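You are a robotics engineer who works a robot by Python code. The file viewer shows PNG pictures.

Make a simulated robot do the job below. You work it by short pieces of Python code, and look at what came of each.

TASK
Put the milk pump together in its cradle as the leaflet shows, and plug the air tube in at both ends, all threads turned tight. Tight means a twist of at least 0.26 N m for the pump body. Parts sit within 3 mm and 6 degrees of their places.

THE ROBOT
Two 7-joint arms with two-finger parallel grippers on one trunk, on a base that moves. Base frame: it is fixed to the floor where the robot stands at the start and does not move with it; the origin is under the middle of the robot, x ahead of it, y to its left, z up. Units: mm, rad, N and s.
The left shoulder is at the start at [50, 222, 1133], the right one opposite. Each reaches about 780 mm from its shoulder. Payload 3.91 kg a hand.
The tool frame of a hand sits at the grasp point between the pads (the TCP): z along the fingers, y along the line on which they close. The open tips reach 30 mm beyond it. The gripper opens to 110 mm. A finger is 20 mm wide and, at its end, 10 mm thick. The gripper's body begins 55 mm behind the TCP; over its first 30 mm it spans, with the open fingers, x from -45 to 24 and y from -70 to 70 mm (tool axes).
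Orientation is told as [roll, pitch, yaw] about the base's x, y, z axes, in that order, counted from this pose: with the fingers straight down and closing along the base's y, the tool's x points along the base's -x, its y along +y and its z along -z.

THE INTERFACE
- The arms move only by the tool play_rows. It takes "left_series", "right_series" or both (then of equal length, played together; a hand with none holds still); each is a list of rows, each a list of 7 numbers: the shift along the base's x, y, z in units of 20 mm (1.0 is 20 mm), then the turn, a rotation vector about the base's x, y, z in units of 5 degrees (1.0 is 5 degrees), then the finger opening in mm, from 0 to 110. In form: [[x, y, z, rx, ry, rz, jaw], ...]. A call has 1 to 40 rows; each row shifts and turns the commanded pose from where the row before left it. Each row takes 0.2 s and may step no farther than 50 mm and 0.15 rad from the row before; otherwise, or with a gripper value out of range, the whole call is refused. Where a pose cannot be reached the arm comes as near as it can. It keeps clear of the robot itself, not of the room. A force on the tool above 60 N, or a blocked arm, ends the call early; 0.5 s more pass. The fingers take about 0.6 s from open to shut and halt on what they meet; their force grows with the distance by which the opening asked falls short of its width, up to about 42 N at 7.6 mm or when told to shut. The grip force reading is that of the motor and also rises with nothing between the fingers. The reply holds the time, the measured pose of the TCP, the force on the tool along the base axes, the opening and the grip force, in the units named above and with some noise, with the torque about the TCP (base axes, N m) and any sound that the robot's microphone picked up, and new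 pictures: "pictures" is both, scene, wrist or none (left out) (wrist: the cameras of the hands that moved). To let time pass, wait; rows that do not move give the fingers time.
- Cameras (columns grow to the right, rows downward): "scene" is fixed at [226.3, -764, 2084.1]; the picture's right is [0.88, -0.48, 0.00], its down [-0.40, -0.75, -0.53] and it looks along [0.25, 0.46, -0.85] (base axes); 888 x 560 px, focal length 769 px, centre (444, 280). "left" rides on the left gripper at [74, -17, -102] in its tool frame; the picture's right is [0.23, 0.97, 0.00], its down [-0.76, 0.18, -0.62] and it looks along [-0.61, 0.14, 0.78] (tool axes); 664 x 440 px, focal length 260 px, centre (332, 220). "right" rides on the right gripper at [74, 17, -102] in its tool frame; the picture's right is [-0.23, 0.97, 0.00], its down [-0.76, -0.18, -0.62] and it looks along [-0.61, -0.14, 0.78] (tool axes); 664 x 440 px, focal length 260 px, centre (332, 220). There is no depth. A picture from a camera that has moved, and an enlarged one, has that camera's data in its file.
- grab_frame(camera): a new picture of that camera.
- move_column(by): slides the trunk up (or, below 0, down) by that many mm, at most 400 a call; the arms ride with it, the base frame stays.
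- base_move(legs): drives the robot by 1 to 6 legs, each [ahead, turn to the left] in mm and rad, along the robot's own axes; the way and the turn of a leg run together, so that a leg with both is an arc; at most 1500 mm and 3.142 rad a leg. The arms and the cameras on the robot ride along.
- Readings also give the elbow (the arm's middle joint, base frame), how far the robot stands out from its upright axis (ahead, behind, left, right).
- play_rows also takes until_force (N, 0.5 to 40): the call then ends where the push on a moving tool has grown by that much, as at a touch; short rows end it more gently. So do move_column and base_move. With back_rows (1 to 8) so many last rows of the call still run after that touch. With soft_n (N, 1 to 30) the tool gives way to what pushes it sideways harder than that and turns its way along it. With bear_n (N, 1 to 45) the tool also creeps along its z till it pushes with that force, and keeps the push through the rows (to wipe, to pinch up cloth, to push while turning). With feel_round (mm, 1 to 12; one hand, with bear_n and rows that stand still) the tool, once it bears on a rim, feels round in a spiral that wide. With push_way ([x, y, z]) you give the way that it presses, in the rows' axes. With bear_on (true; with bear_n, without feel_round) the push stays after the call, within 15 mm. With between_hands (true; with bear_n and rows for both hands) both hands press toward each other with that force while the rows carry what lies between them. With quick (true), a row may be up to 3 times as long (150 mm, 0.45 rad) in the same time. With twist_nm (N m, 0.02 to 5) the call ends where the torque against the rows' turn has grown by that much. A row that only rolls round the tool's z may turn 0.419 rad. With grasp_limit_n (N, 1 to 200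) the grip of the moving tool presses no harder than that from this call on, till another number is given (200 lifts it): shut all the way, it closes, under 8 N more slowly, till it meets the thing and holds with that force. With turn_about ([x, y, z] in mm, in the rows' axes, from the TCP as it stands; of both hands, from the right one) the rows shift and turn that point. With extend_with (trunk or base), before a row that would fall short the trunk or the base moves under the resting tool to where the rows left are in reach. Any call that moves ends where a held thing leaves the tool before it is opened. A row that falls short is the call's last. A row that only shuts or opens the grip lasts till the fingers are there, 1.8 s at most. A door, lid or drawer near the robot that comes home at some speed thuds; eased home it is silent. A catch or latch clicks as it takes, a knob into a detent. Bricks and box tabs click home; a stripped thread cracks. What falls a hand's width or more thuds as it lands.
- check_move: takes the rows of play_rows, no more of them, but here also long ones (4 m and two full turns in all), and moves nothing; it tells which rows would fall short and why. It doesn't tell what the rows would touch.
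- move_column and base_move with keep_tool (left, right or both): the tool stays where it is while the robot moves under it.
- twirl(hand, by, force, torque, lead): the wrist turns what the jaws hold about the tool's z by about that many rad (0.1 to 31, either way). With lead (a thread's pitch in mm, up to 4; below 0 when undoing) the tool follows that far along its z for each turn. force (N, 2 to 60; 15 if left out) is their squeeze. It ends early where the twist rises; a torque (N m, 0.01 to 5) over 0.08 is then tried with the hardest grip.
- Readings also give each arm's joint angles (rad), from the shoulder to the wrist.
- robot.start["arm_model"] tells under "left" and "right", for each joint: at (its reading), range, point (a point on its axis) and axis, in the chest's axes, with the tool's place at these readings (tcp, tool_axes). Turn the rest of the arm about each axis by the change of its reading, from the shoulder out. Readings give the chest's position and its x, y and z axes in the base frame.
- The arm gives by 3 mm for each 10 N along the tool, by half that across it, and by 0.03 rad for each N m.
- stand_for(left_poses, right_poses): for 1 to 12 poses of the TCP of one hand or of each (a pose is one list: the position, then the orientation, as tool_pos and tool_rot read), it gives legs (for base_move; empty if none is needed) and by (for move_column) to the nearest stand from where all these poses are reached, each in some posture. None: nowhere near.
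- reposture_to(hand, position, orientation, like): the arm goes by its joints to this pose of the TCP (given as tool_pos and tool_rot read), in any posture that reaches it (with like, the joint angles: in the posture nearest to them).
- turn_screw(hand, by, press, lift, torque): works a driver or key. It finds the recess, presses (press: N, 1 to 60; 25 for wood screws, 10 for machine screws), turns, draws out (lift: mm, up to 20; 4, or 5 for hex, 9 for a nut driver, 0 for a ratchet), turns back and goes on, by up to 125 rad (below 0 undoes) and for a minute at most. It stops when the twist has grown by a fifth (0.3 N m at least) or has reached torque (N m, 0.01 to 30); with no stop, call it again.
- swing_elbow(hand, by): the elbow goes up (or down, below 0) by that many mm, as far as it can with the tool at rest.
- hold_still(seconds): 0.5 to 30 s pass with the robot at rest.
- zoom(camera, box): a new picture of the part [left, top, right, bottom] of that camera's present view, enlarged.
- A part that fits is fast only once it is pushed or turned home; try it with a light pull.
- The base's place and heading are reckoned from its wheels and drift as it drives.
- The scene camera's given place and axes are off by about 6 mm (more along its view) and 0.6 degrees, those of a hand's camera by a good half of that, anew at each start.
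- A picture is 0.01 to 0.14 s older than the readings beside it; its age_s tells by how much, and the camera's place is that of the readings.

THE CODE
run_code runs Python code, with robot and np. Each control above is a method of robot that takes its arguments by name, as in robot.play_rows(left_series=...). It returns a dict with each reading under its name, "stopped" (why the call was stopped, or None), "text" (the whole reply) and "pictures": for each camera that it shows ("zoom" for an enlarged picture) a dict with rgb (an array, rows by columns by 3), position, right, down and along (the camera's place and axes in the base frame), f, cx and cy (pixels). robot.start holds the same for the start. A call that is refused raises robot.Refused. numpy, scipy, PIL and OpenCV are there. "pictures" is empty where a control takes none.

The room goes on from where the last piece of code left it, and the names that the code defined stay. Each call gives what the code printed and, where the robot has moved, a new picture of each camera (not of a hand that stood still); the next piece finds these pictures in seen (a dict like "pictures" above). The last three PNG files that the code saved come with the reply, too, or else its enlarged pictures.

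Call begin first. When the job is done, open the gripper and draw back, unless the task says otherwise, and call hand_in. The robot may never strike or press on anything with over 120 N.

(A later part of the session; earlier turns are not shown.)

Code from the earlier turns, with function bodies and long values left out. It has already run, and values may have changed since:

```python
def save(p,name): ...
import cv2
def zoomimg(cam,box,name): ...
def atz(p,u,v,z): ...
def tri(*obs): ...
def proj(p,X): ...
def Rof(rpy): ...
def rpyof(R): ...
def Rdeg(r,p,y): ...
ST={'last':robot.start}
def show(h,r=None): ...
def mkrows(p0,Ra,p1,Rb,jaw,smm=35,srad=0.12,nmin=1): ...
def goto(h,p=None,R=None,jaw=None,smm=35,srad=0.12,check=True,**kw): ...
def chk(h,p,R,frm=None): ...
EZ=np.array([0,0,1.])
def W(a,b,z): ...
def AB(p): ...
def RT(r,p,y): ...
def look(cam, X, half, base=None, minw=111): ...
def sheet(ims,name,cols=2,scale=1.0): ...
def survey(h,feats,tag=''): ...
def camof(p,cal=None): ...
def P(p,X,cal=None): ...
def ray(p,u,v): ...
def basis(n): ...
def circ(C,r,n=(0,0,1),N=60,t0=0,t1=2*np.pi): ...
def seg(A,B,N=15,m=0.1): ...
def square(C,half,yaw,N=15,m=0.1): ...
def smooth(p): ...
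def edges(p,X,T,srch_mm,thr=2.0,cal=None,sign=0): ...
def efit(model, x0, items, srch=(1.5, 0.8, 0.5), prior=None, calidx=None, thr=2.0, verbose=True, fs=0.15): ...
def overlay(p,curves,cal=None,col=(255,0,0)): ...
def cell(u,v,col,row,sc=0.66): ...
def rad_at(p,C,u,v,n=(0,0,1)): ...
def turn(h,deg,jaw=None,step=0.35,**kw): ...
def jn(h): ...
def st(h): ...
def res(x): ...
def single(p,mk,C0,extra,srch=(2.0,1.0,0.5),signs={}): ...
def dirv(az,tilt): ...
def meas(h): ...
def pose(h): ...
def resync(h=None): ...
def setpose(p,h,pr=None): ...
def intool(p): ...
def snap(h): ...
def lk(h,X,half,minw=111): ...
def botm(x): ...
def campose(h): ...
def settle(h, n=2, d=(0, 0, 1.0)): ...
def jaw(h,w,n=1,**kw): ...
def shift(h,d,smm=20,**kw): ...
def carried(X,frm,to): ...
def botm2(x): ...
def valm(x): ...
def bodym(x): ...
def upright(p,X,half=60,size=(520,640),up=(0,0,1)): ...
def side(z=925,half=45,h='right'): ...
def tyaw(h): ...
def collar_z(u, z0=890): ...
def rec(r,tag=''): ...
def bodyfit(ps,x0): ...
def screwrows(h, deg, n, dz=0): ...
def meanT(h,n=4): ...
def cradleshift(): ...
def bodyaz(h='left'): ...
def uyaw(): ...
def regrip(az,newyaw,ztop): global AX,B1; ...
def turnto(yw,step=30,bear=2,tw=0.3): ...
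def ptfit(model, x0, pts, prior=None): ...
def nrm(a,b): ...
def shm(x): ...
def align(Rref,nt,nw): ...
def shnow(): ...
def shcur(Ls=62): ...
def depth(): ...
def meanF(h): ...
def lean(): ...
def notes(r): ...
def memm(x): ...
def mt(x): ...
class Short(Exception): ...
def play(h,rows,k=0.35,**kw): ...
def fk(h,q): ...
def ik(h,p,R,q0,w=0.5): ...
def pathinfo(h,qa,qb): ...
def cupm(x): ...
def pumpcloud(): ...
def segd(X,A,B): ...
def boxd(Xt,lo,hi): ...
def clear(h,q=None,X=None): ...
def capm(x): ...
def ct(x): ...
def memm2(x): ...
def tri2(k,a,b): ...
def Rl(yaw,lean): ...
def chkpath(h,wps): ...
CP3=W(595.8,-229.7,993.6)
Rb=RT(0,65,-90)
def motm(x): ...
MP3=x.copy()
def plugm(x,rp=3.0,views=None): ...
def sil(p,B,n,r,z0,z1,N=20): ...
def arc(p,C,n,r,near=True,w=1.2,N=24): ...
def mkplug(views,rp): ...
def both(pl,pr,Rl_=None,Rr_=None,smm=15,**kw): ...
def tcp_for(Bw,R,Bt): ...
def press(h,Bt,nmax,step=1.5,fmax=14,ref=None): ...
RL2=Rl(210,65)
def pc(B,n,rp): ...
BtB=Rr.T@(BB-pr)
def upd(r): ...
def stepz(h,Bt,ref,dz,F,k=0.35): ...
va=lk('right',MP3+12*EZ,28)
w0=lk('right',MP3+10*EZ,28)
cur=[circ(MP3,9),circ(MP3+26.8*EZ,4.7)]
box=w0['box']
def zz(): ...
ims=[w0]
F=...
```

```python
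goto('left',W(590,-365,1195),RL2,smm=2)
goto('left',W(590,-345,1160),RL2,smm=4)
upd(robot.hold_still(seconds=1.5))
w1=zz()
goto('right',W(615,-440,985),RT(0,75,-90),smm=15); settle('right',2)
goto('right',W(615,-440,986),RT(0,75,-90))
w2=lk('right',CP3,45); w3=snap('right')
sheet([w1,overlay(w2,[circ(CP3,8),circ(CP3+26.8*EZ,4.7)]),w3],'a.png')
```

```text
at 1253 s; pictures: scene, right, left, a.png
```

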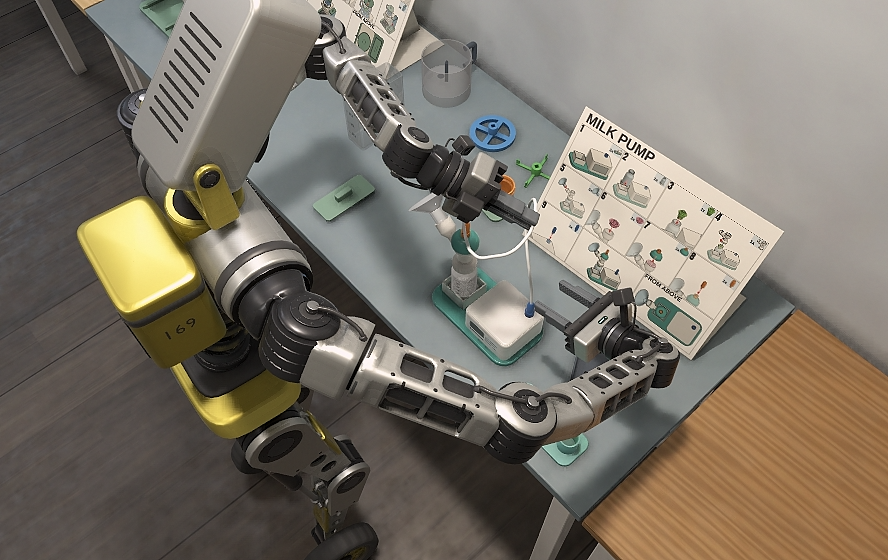

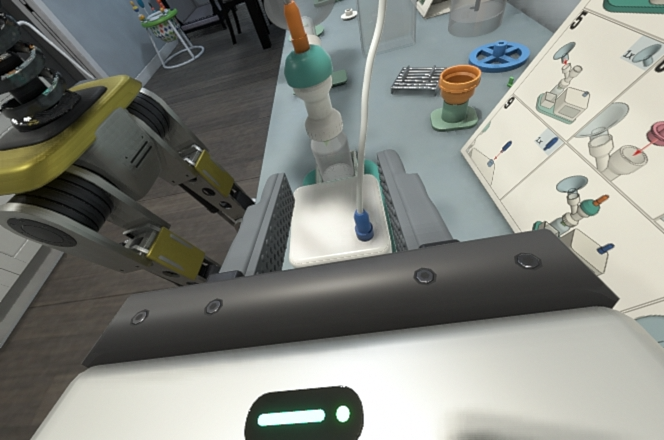

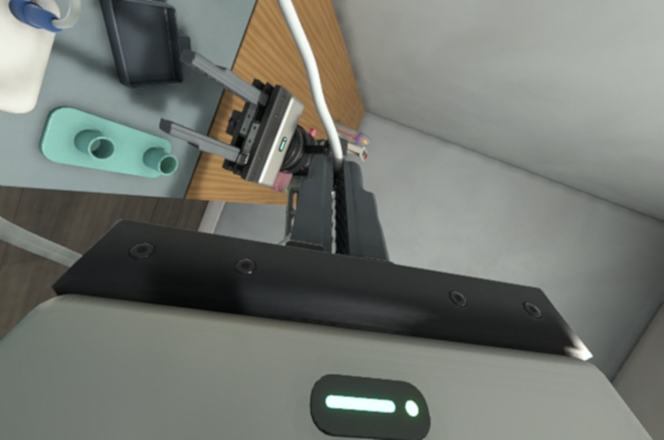

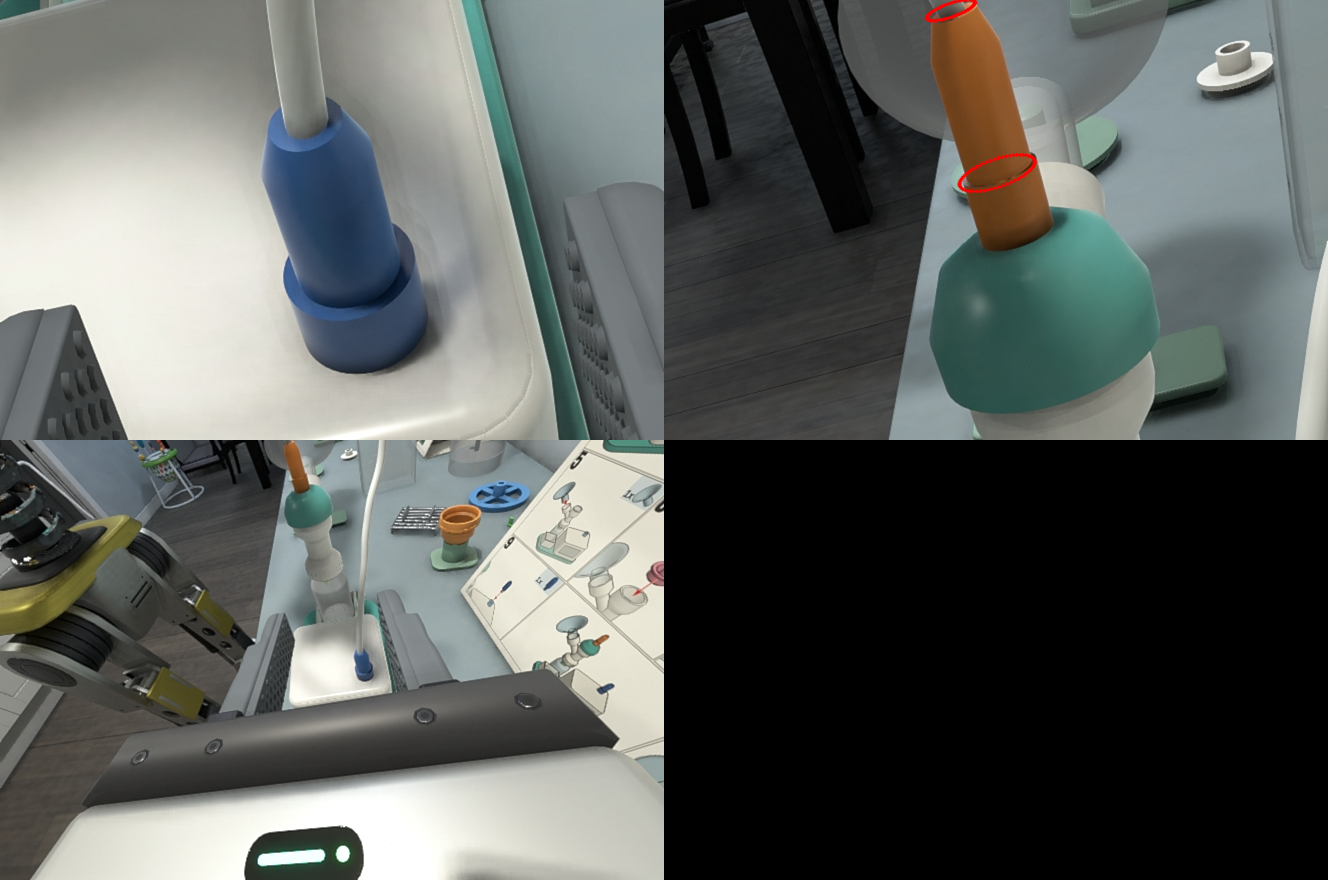

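```python
path=[(W(570,-330,1140),Rl(180,50)),(W(540,-325,1100),Rl(150,35)),(W(505,-320,1030),Rl(125,20)),(W(485,-315,960),Rl(115,15)),(W(485,-315,905),Rl(115,15))]
q=jn('left')
for p,R in path:
    q,e=ik('left',p,R,q); pp,RR,pts=fk('left',q); print(AB(p),q.round(2).tolist(),round(e,1),'elb',AB(pts[3]).round(),'wr',AB(pts[5]).round(),clear('left',q))
chkpath('left',path)
chkpath('right',[(W(600,-520,1060),RT(0,60,-90)),(W(560,-640,1100),RT(0,55,-90))])
q=jn('right')
for p,R in [(W(600,-520,1060),RT(0,60,-90)),(W(560,-640,1100),RT(0,55,-90))]:
    q,e=ik('right',p,R,q); pp,RR,pts=fk('right',q); print(AB(p),q.round(2).tolist(),round(e,1),'sh',AB(pts[1]).round(),'elb',AB(pts[3]).round(),'wr',AB(pts[5]).round())
```

```text
[ 570. -330. 1140.] [1.41, 0.14, -1.3, 1.65, -1.74, 0.96, 1.6] 0.0 elb [ 558.   95. 1190.] wr [ 570. -184. 1262.] {'upper': 238, 'fore': 171, 'wrist': 154, 'body': 131, 'box': 188, 'cam': 161}
[ 540. -325. 1100.] [1.4, -0.03, -1.28, 1.39, -1.45, 1.32, 0.96] 0.0 elb [ 551.   47. 1188.] wr [ 594. -231. 1256.] {'upper': 200, 'fore': 154, 'wrist': 146, 'body': 116, 'box': 164, 'cam': 163}
[ 505. -320. 1030.] [1.4, -0.17, -1.45, 1.29, -1.49, 1.47, 0.61] 0.0 elb [ 538.    4. 1185.] wr [ 558. -283. 1209.] {'upper': 170, 'fore': 126, 'wrist': 110, 'body': 78, 'box': 124, 'cam': 136}
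[ 485. -315.  960.] [1.31, -0.21, -1.59, 1.29, -1.59, 1.41, 0.47] 0.0 elb [ 528.   -6. 1159.] wr [ 530. -294. 1144.] {'upper': 146, 'fore': 88, 'wrist': 71, 'body': 39, 'box': 86, 'cam': 104}
[ 485. -315.  905.] [1.22, -0.23, -1.66, 1.2, -1.65, 1.33, 0.41] 0.0 elb [ 517.   -9. 1132.] wr [ 530. -294. 1089.] {'upper': 128, 'fore': 54, 'wrist': 47, 'body': 24, 'box': 69, 'cam': 88}
every row is in reach
right hand would fall short: row 5 (row 5: joint 6 at its end (1 is at the shoulder); short by 8.0 mm and 0.0 rad; no clear posture reaches the last pose from here; it does with the base 100.0 mm ahead and 0.0 to the left; it does with the tool turned by [-0.157, -0.14, -0.157] rad about the base axes; with extend_with the robot looks for a place from which the rows are in reach)
[ 600. -520. 1060.] [1.35, 1.08, -1.49, 0.99, -0.58, 1.69, -1.82] 0.0 sh [ 207. -330. 1232.] elb [ 327. -601. 1200.] wr [ 600. -685. 1155.]
[ 560. -640. 1100.] [1.79, 0.94, -2.57, 0.46, -0.05, 2.01, -2.24] 4.2 sh [ 207. -330. 1232.] elb [ 360. -585. 1255.] wr [ 556. -792. 1210.]
at 1253 s; pictures: scene
```

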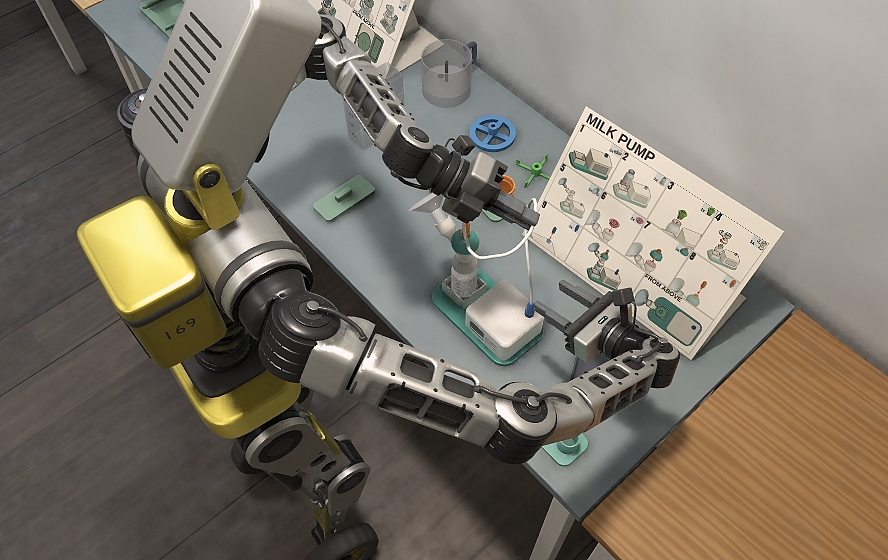

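```python
path=[(W(570,-330,1140),Rl(180,50)),(W(545,-325,1100),Rl(155,25)),(W(510,-315,1040),Rl(130,5)),(W(495,-310,980),Rl(120,-5)),(W(495,-310,920),Rl(120,-8))]
q=jn('left')
for p,R in path:
    q,e=ik('left',p,R,q); pp,RR,pts=fk('left',q); print(AB(p),q.round(2).tolist(),round(e,1),'elb',AB(pts[3]).round(),'wr',AB(pts[5]).round(),clear('left',q))
chkpath('left',path)
goto('right',W(625,-535,1050),RT(0,65,-90),smm=20); st('right')
for p,R in path[:2]:
    goto('left',p,R,smm=6,srad=0.04); st('left')
```

```text
[ 570. -330. 1140.] [1.41, 0.14, -1.3, 1.65, -1.74, 0.96, 1.6] 0.0 elb [ 558.   95. 1190.] wr [ 570. -184. 1262.] {'upper': 238, 'fore': 171, 'wrist': 154, 'body': 131, 'box': 188, 'cam': 161}
[ 545. -325. 1100.] [1.5, -0.08, -1.35, 1.35, -1.5, 1.39, 1.1] 0.0 elb [ 550.   29. 1215.] wr [ 579. -252. 1272.] {'upper': 207, 'fore': 172, 'wrist': 158, 'body': 131, 'box': 177, 'cam': 176}
[ 510. -315. 1040.] [1.53, -0.24, -1.54, 1.31, -1.56, 1.54, 0.8] 0.0 elb [ 533.  -16. 1221.] wr [ 523. -304. 1229.] {'upper': 187, 'fore': 158, 'wrist': 133, 'body': 107, 'box': 148, 'cam': 158}
[ 495. -310.  980.] [1.49, -0.32, -1.71, 1.33, -1.69, 1.5, 0.74] 0.0 elb [ 522.  -35. 1206.] wr [ 481. -318. 1169.] {'upper': 167, 'fore': 134, 'wrist': 103, 'body': 75, 'box': 116, 'cam': 132}
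[ 495. -310.  920.] [1.39, -0.36, -1.83, 1.26, -1.78, 1.43, 0.75] 0.0 elb [ 511.  -46. 1178.] wr [ 472. -323. 1108.] {'upper': 142, 'fore': 103, 'wrist': 78, 'body': 48, 'box': 96, 'cam': 106}
every row is in reach
right ab [ 624.4 -534.7 1049.7] rpyT [  0.1  65.1 -89.9] F [0.5, -0.3, 1.0] T [0.01, -0.01, -0.02] gap 49.7 gf 0.2 j [1.32, 0.89, -1.48, 0.6, -0.52, 1.86, -1.93] elb [ 373.3 -570.6 1181.1] stop None
left ab [ 570.4 -329.4 1140.6] rpyT [ 50.    0.  179.9] F [0.2, -0.7, -0.1] T [0.0, 0.0, -0.02] gap 4.6 gf 26.7 j [1.64, 0.17, -1.54, 1.65, -1.53, 0.74, 1.61] elb [ 560.1  104.2 1254.2] stop None
left ab [ 545.5 -325.1 1100.8] rpyT [ 25.   -0.1 155. ] F [0.1, 0.5, 0.1] T [-0.01, -0.03, 0.03] gap 4.6 gf 26.8 j [1.67, -0.06, -1.56, 1.34, -1.26, 1.22, 1.06] elb [ 550.5   36.1 1263. ] stop None
at 1262 s; pictures: scene, right, left
```

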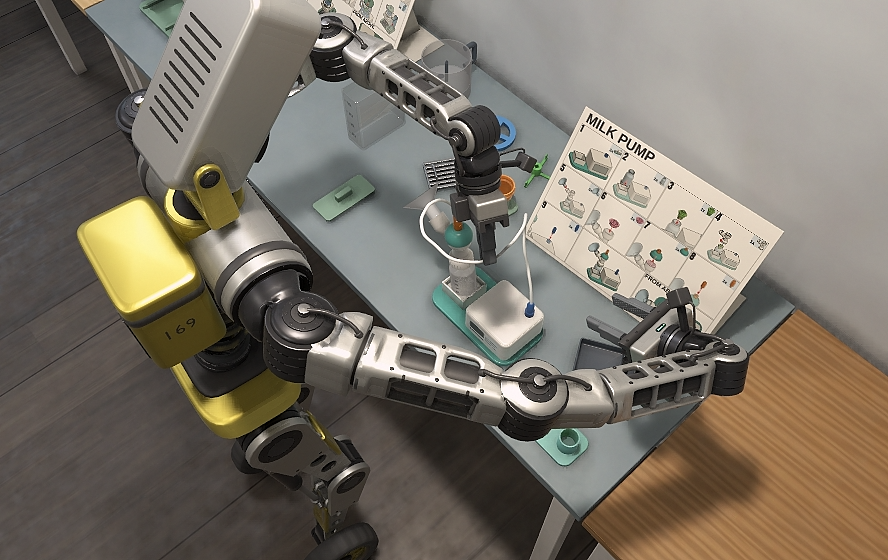

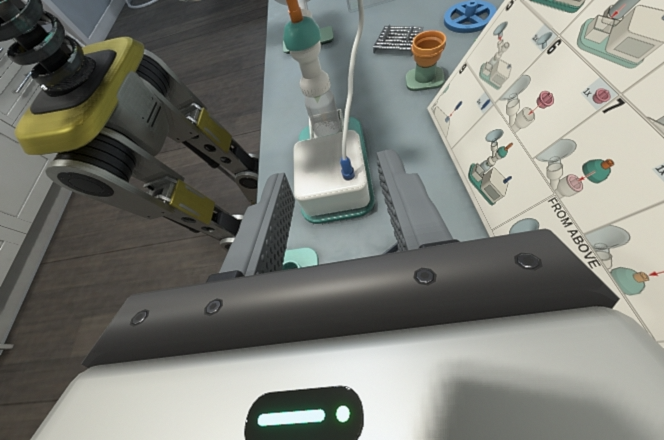

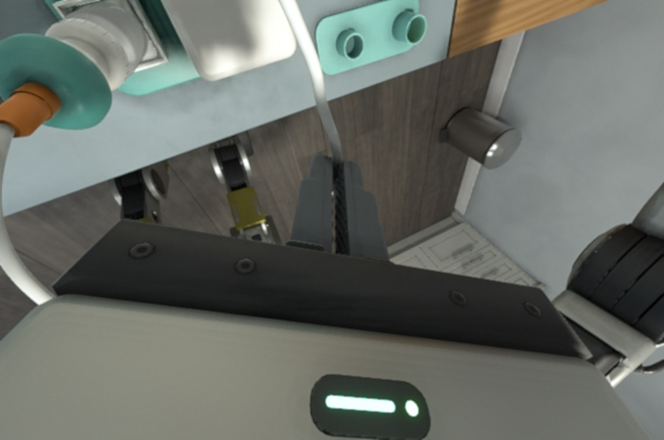

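```python
z=robot.zoom(camera='scene',box=[360,160,640,380])['pictures']['zoom']; save(z,'z.png')
v=lk('right',W(600,-230,900),130); vl=lk('left',CP3,50)
cur=[circ(CP3,8),circ(CP3+26.8*EZ,4.7)]
sheet([overlay(v,cur),overlay(vl,cur)],'a.png')
```

```text
at 1262 s; pictures: z.png, a.png
```

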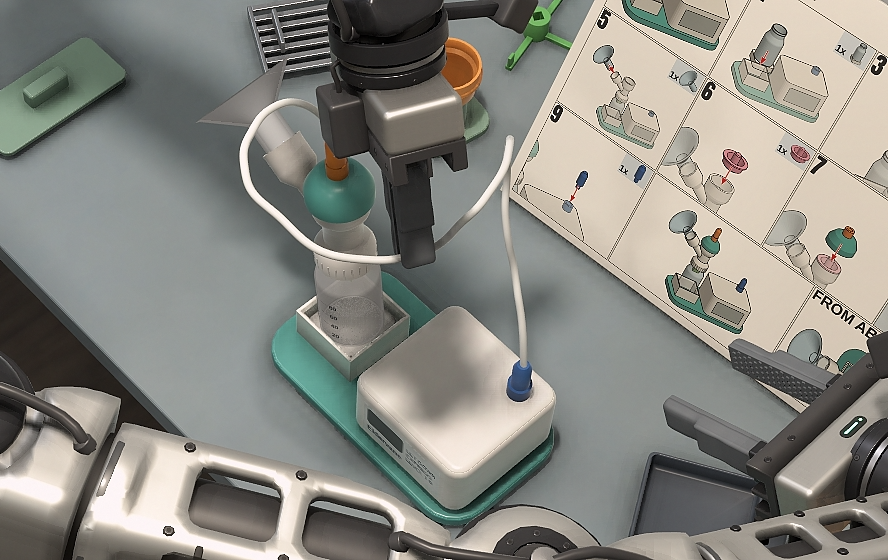

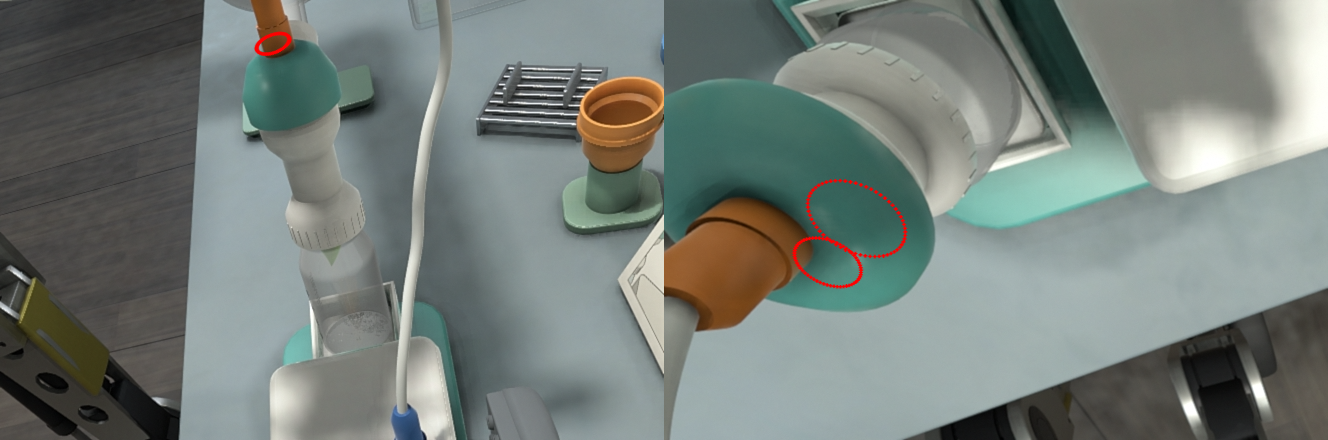

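```python
path=[(W(510,-335,1045),Rl(135,12)),(W(495,-330,980),Rl(130,5)),(W(495,-325,925),Rl(130,2))]
q=jn('left')
for p,R in path:
    q,e=ik('left',p,R,q); pp,RR,pts=fk('left',q); print(AB(p),q.round(2).tolist(),round(e,1),'elb',AB(pts[3]).round(),'wr',AB(pts[5]).round(),clear('left',q))
chkpath('left',path)
for p,R in path[:2]:
    goto('left',p,R,smm=6,srad=0.04); st('left')
z=robot.zoom(camera='scene',box=[360,160,640,380])['pictures']['zoom']; save(z,'z.png')
v=lk('right',W(600,-230,900),130); sheet([overlay(v,cur)],'a.png',cols=1)
```

```text
[ 510. -335. 1045.] [1.65, -0.26, -1.67, 1.24, -1.31, 1.33, 0.81] 0.0 elb [ 531.  -19. 1253.] wr [ 538. -307. 1231.] {'upper': 213, 'fore': 173, 'wrist': 137, 'body': 107, 'box': 152, 'cam': 160}
[ 495. -330.  980.] [1.58, -0.33, -1.81, 1.25, -1.42, 1.28, 0.8] 0.0 elb [ 522.  -38. 1231.] wr [ 508. -319. 1169.] {'upper': 187, 'fore': 141, 'wrist': 100, 'body': 69, 'box': 117, 'cam': 123}
[ 495. -325.  925.] [1.5, -0.37, -1.92, 1.2, -1.49, 1.22, 0.82] 0.0 elb [ 515.  -47. 1205.] wr [ 500. -321. 1115.] {'upper': 163, 'fore': 109, 'wrist': 73, 'body': 48, 'box': 98, 'cam': 96}
every row is in reach
left ab [ 509.3 -335.  1044.5] rpyT [ 12.   -0.1 134.9] F [-0.3, 0.5, -0.2] T [0.0, -0.03, 0.0] gap 4.6 gf 27.5 j [1.65, -0.26, -1.66, 1.23, -1.31, 1.34, 0.8] elb [ 526.2  -19.2 1250.4] stop None
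left ab [ 494.9 -330.4  979.8] rpyT [  5.1   0.1 130. ] F [-0.2, -0.3, 0.2] T [0.0, 0.0, -0.01] gap 4.6 gf 26.9 j [1.58, -0.33, -1.8, 1.25, -1.42, 1.28, 0.8] elb [ 520.8  -37.  1229.6] stop None
at 1268 s; pictures: scene, left, z.png, a.png
```

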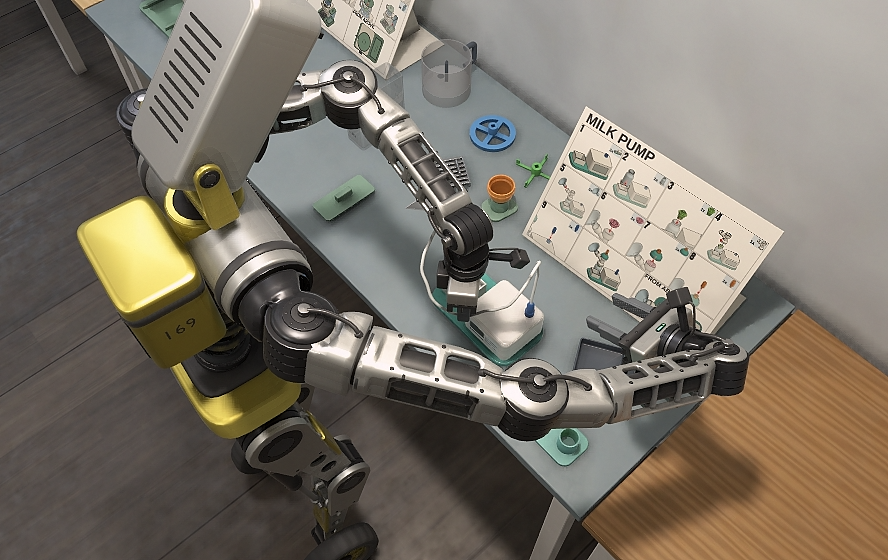

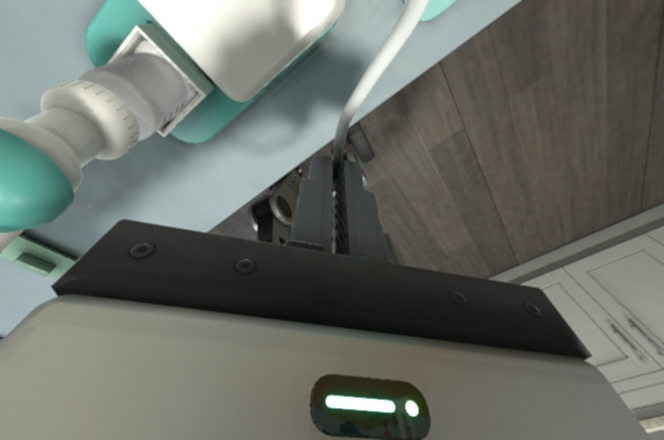

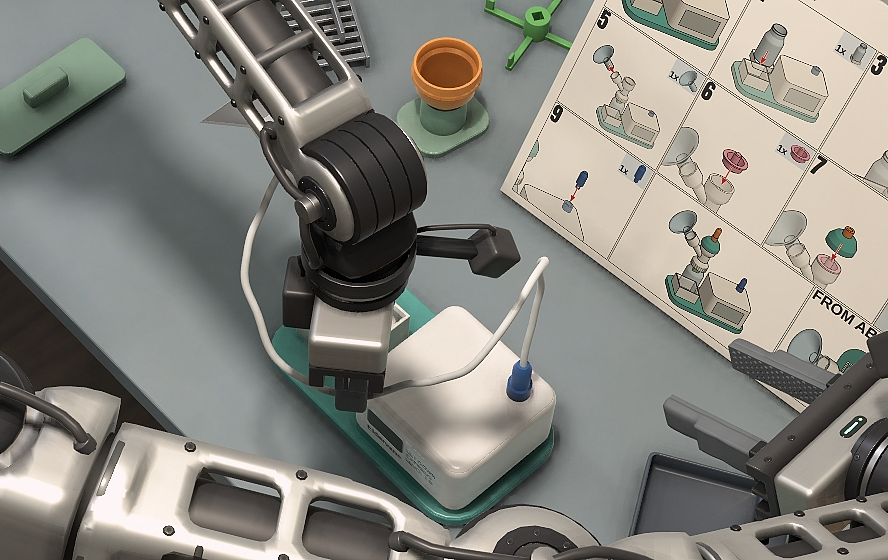

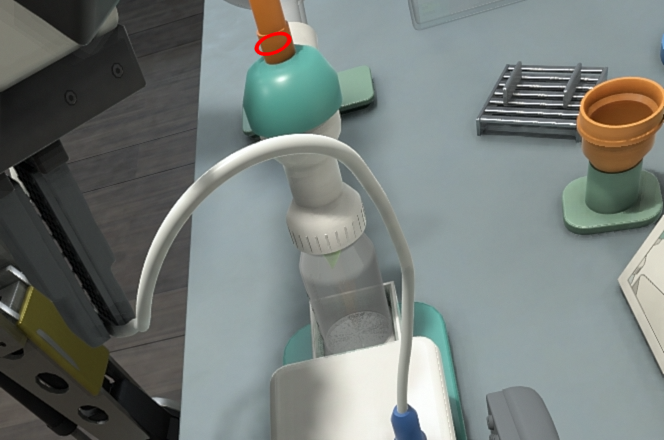

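```python
goto('left',W(492,-328,925),Rl(130,4),smm=5,srad=0.04); st('left')
goto('left',W(492,-328,895),Rl(130,4),smm=5,srad=0.04); st('left'); print(clear('left'))
z=robot.zoom(camera='scene',box=[360,160,640,380])['pictures']['zoom']; save(z,'z.png')
v=lk('right',W(600,-230,900),130); sheet([overlay(v,cur)],'a.png',cols=1)
```

```text
left ab [ 491.9 -327.7  924.6] rpyT [  4.  -0. 130.] F [0.2, -0.5, 0.7] T [0.01, -0.02, -0.01] gap 4.6 gf 26.4 j [1.48, -0.35, -1.9, 1.2, -1.49, 1.21, 0.8] elb [ 515.7  -41.3 1203.1] stop None
left ab [ 491.9 -327.6  895.1] rpyT [  4.1   0.  130. ] F [0.3, -0.5, 0.0] T [0.0, 0.02, -0.01] gap 4.6 gf 26.8 j [1.42, -0.37, -1.95, 1.15, -1.52, 1.17, 0.78] elb [ 511.2  -45.1 1182.9] stop None
{'upper': 146, 'fore': 89, 'wrist': 65, 'body': 47, 'box': 96, 'cam': 91}
at 1274 s; pictures: scene, left, z.png, a.png
```

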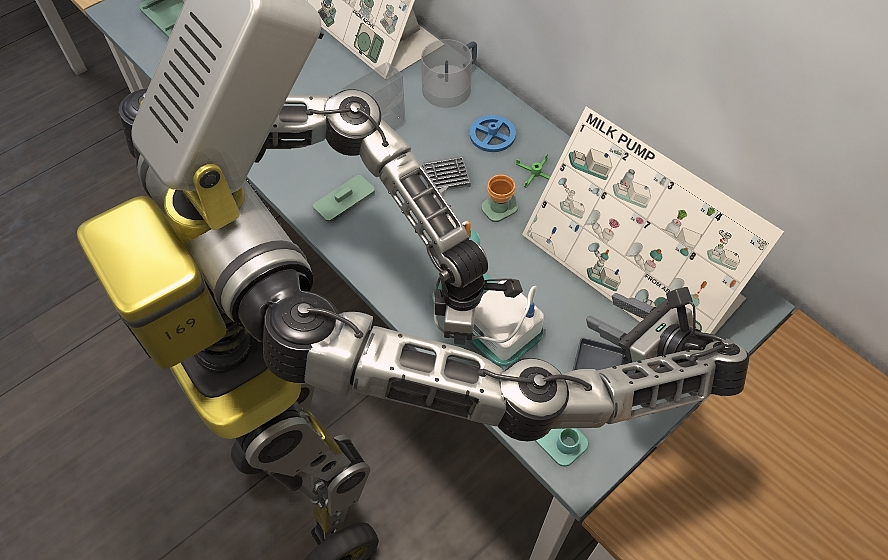

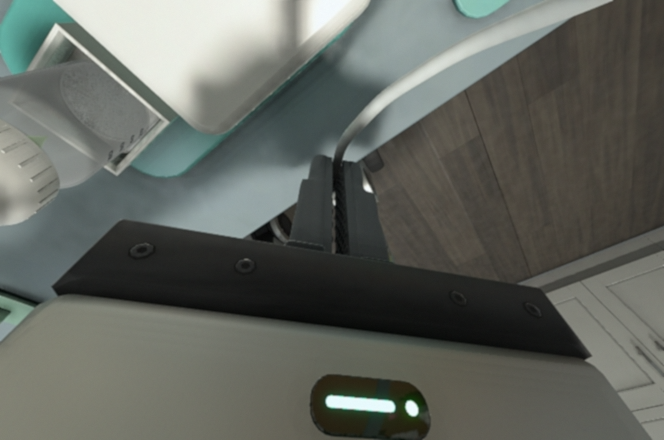

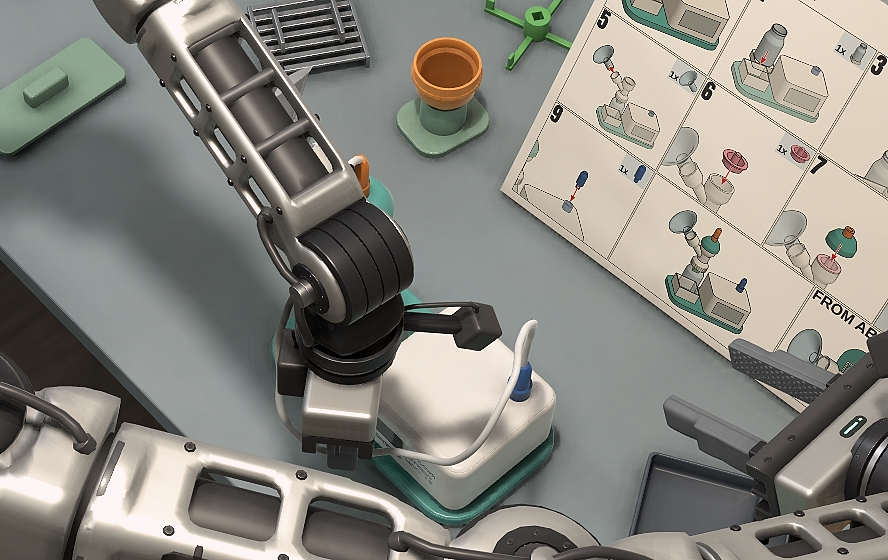

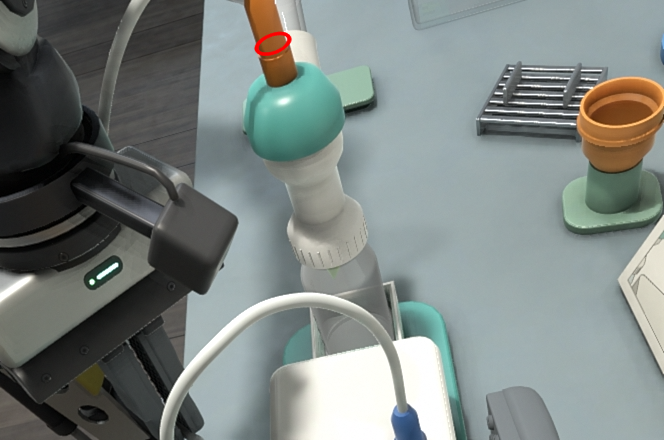

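```python
jaw('left',8,2); jaw('left',14,2); jaw('left',30,2); upd(robot.hold_still(seconds=3)); st('left')
z=robot.zoom(camera='scene',box=[360,180,640,400])['pictures']['zoom']; save(z,'z.png')
v=lk('right',W(560,-270,900),170); sheet([overlay(v,cur)],'a.png',cols=1)
```

```text
left ab [ 491.9 -327.6  895.1] rpyT [  4.1   0.  130. ] F [-0.8, 0.0, -0.7] T [0.03, -0.03, 0.0] gap 30.3 gf 0.4 j [1.42, -0.37, -1.95, 1.15, -1.52, 1.17, 0.78] elb [ 511.2  -45.1 1182.9] stop None
at 1293 s; pictures: scene, left, z.png, a.png
```

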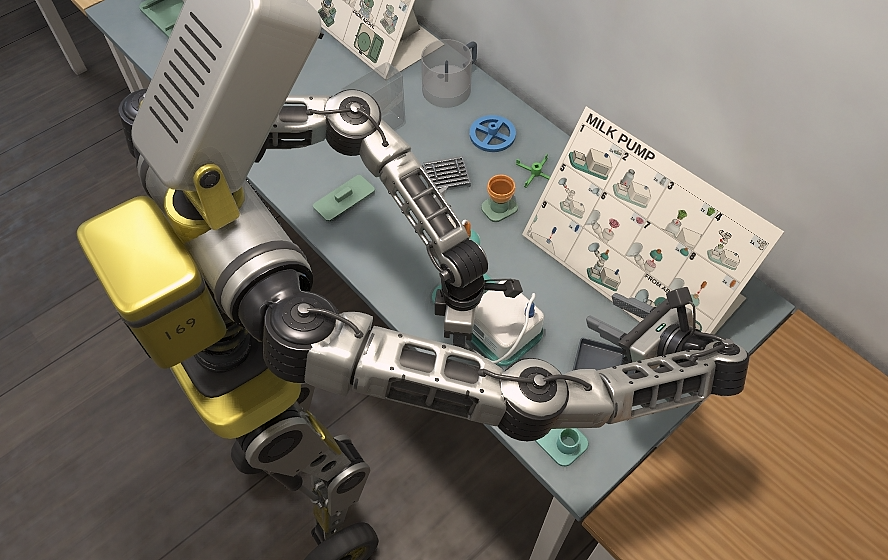

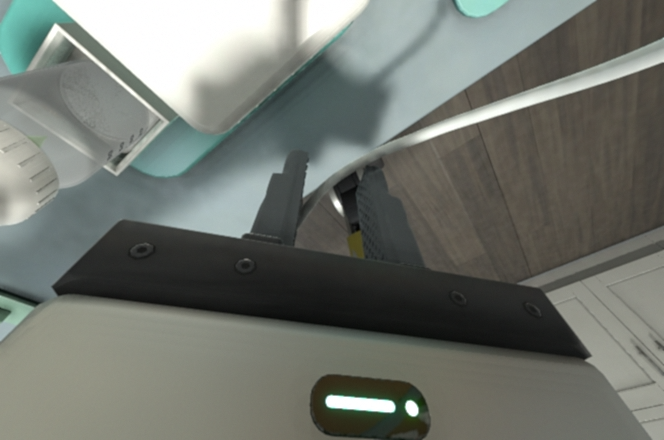

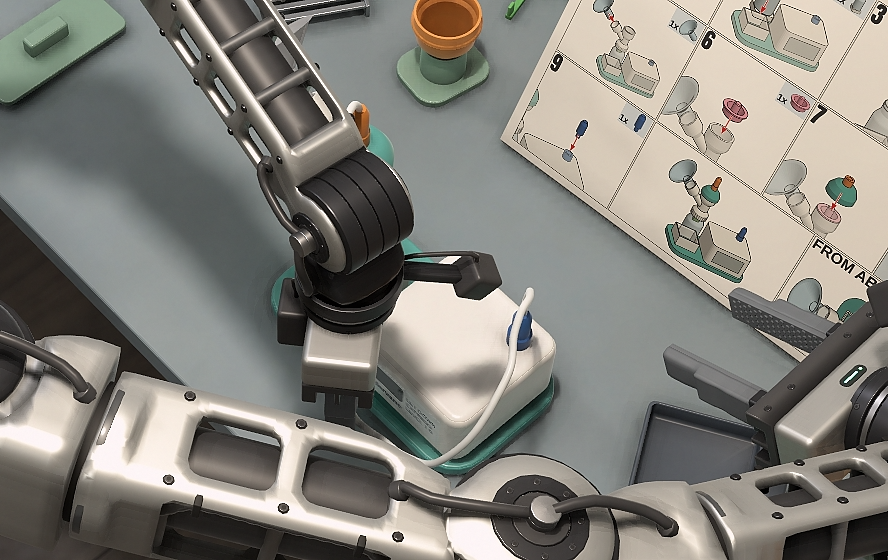

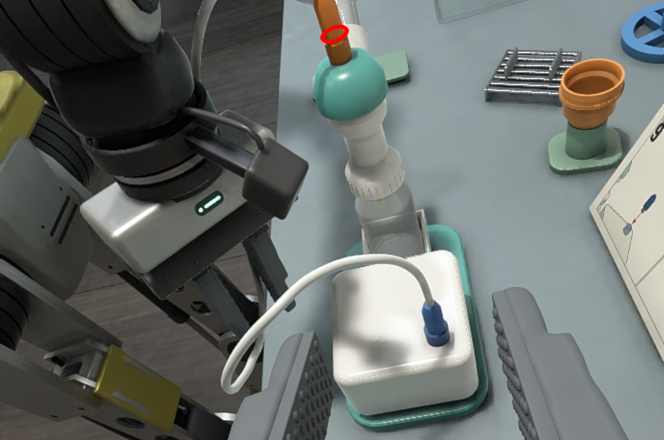

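```python
goto('left',W(488,-326,960),Rl(130,4),smm=5); st('left')
v=lk('right',W(560,-270,900),170)
goto('left',W(485,-320,1060),Rl(130,6),smm=7); st('left')
v2=lk('right',W(560,-270,900),170)
z=robot.zoom(camera='scene',box=[360,180,640,400])['pictures']['zoom']; save(z,'z.png')
sheet([overlay(v,cur),overlay(v2,cur)],'a.png')
```

```text
left ab [ 487.8 -326.   959.7] rpyT [  4.1   0.  130. ] F [-0.6, 0.6, 0.8] T [-0.01, 0.03, 0.0] gap 30.3 gf 0.3 j [1.55, -0.33, -1.84, 1.27, -1.45, 1.26, 0.83] elb [ 519.8  -36.5 1221.3] stop None
left ab [ 484.7 -320.7 1059.9] rpyT [  5.9  -0.1 130. ] F [-0.1, 0.1, -0.1] T [0.01, -0.01, 0.0] gap 30.3 gf 0.0 j [1.72, -0.28, -1.66, 1.34, -1.33, 1.4, 0.84] elb [ 525.1  -22.7 1272.9] stop None
at 1299 s; pictures: scene, left, z.png, a.png
```

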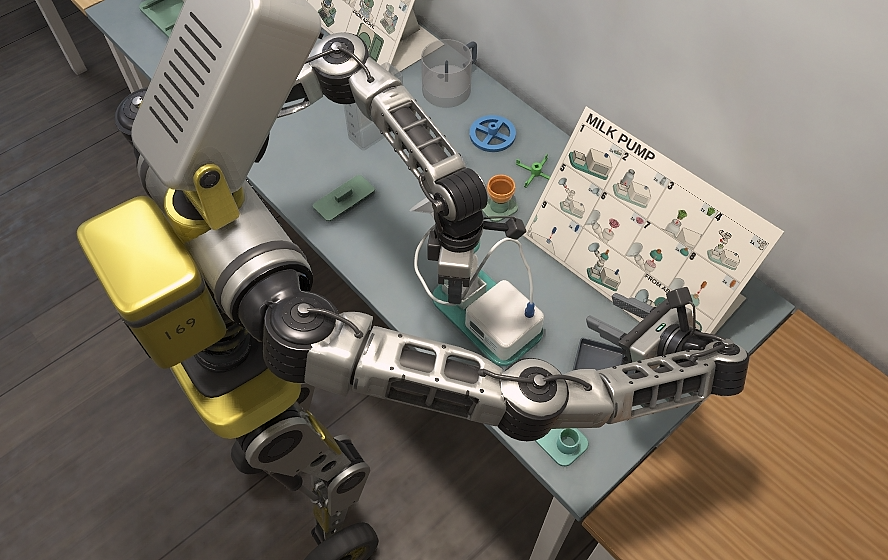

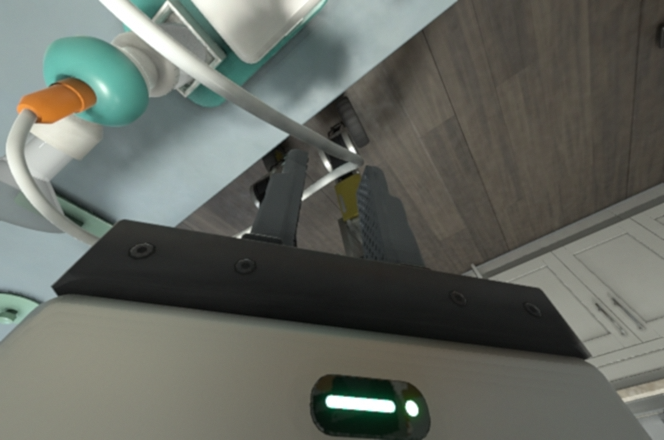

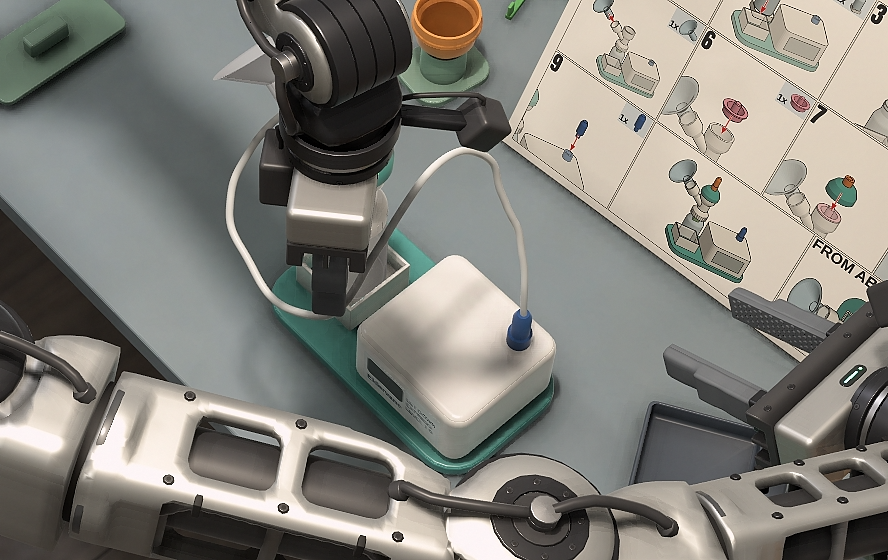

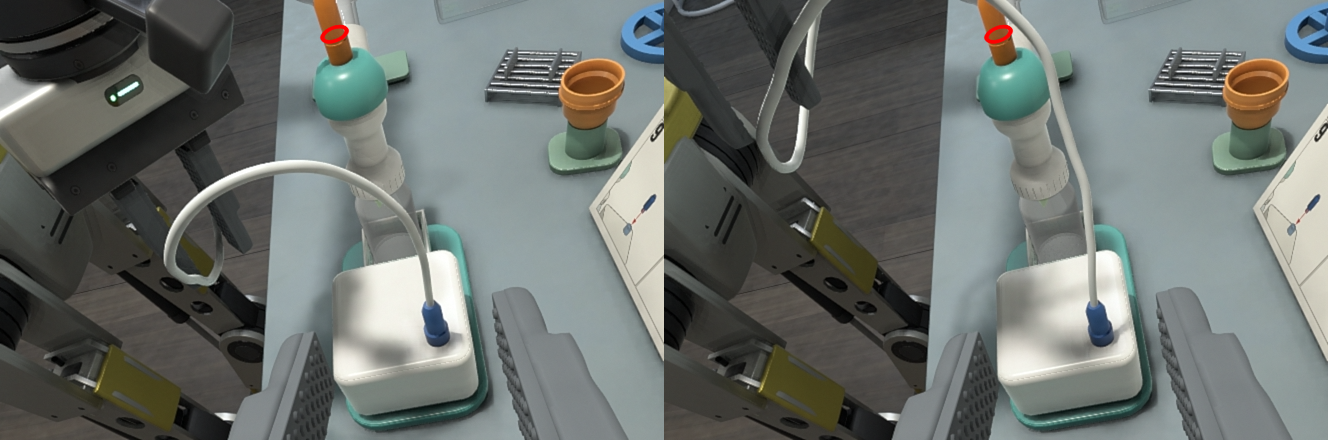

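```python
goto('left',W(485,-324,1000),Rl(130,5),smm=6)
for w in range(36,110,6): jaw('left',w,1)
upd(robot.hold_still(seconds=2)); st('left')
v2=lk('right',W(540,-270,920),190)
z=robot.zoom(camera='scene',box=[340,160,640,400])['pictures']['zoom']; save(z,'z.png')
sheet([overlay(v2,cur)],'a.png',cols=1)
```

```text
left ab [ 484.8 -324.  1000.1] rpyT [  4.9   0.  130. ] F [-0.6, -0.2, -0.1] T [-0.02, -0.01, 0.01] gap 107.9 gf 0.4 j [1.62, -0.31, -1.77, 1.32, -1.41, 1.31, 0.85] elb [ 522.5  -33.6 1242.6] stop None
at 1309 s; pictures: scene, left, z.png, a.png
```

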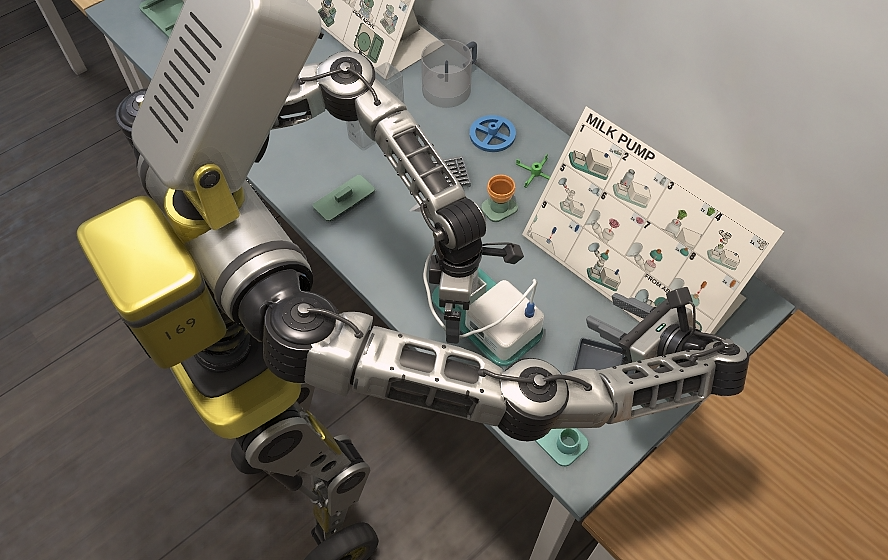

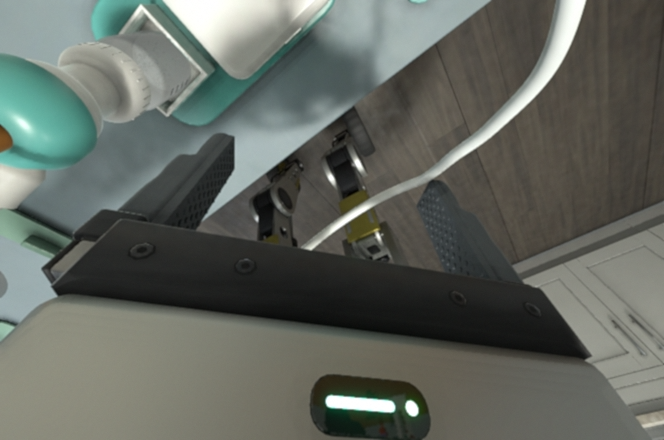

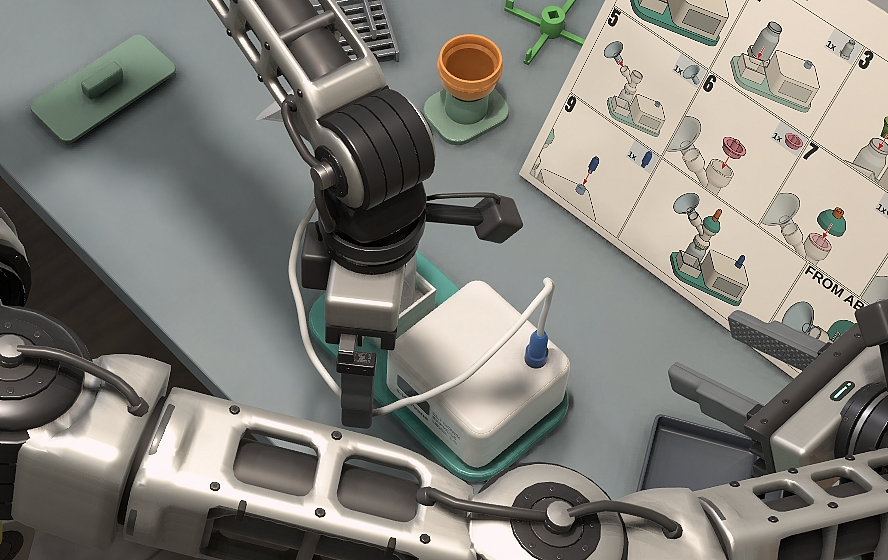

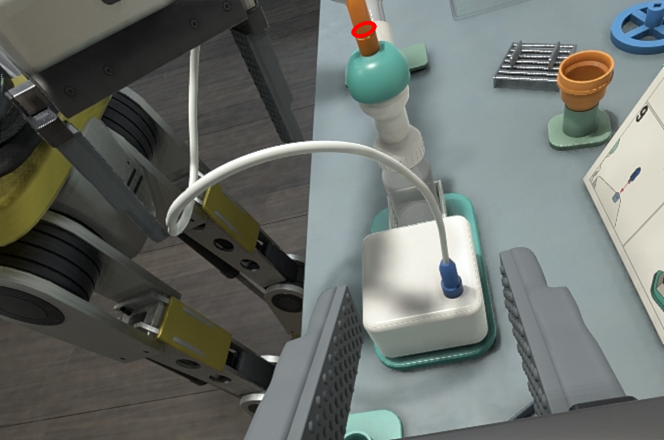

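```python
p0,Ra=pose('left'); rows=mkrows(p0,Ra,W(480,-333,1100),Rl(130,8),108,6,0.04)
for i,w in enumerate(rows): w[6]=float(108-(108-40)*(i+1)/len(rows))
play('left',rows); upd(robot.hold_still(seconds=1)); st('left')
z=robot.zoom(camera='scene',box=[340,130,640,370])['pictures']['zoom']; save(z,'z.png')
goto('right',W(600,-560,1090),RT(0,80,-88),smm=20); st('right')
```

```text
left ab [ 479.6 -333.1 1100.1] rpyT [  8.1   0.1 129.9] F [0.2, -0.5, 0.2] T [0.0, -0.02, -0.03] gap 39.9 gf 0.8 j [1.77, -0.29, -1.58, 1.3, -1.27, 1.45, 0.83] elb [ 522.5  -26.9 1286.9] stop None
right ab [ 611.  -546.7 1072.9] rpyT [  0.5  73.  -88.7] F [-0.5, -0.6, -0.3] T [-0.06, 0.02, -0.02] gap 49.7 gf 0.1 j [1.41, 0.86, -1.79, 0.45, -0.2, 2.01, -2.01] elb [ 382.8 -566.1 1193.6] stop None
Traceback (most recent call last):
  File "code146", line 5, in <module>
    goto('right',W(600,-560,1090),RT(0,80,-88),smm=20); st('right')
    ~~~~^^^^^^^^^^^^^^^^^^^^^^^^^^^^^^^^^^^^^^^^^^^^^^
  File "code5", line 32, in goto
    return play(h,rows,**kw)
  File "code72", line 9, in play
    st(h); raise Short(str(notes(r)))
           ^^^^^^^^^^^^^^^^^^^^^^^^^^
Short: ['right hand out of reach, approached as far as the arm can: row 2 (row 2: joint 6 at its end (1 is at the shoulder); short by 7.0 mm and 0.035 rad)']
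at 1315 s; pictures: scene, right, left, z.png
```

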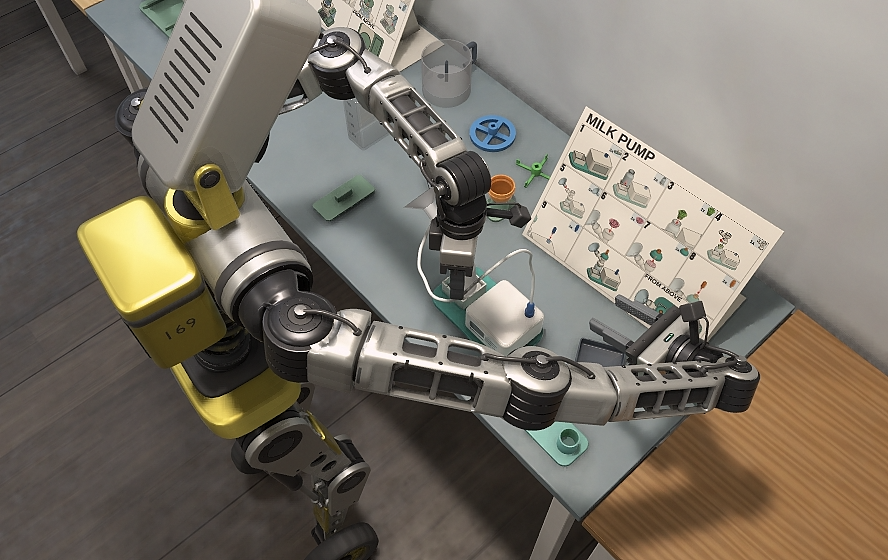

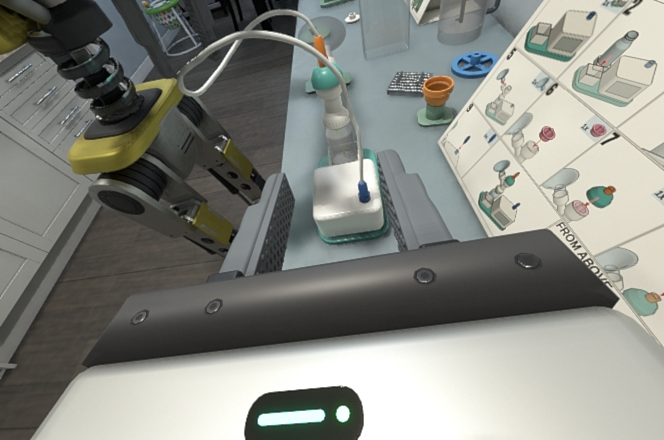

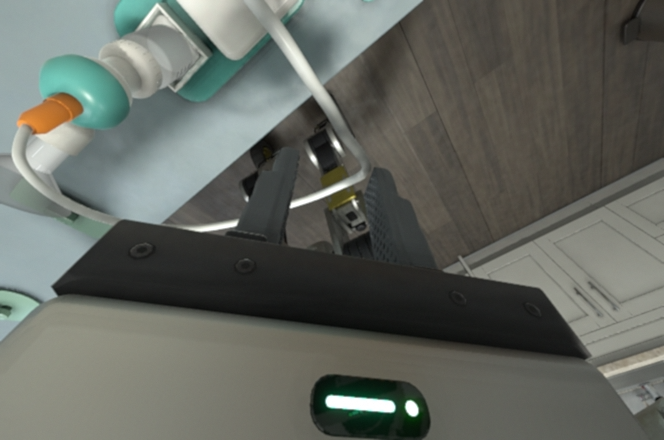

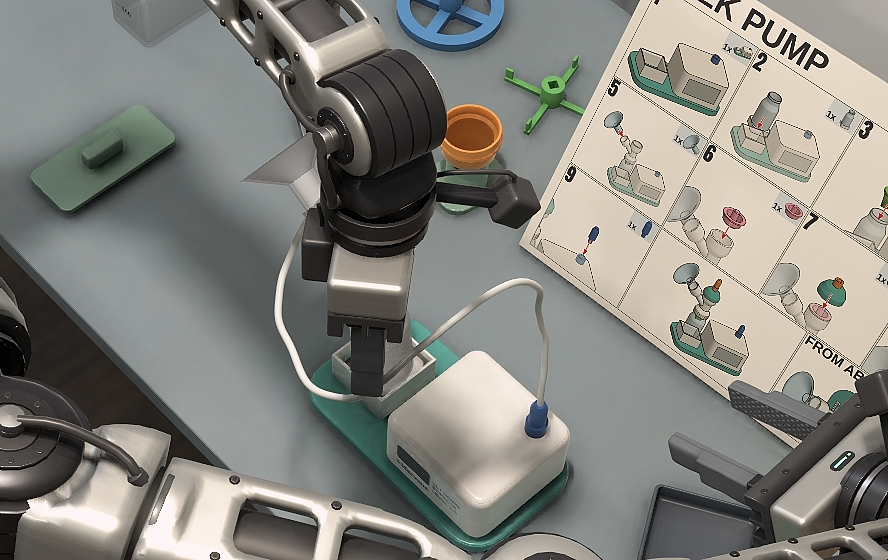

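```python
resync('right'); pl,Rl0=pose('left'); tip=pl+Rl0@np.array([0,20,28.])
a=lk('left',tip,25); b=lk('right',tip,45); c=robot.zoom(camera='scene',box=[410,250,510,316])['pictures']['zoom']
sheet([a,b,cv2.resize(c['rgb'],(664,440))],'a.png')
```

```text
at 1315 s; pictures: a.png
```

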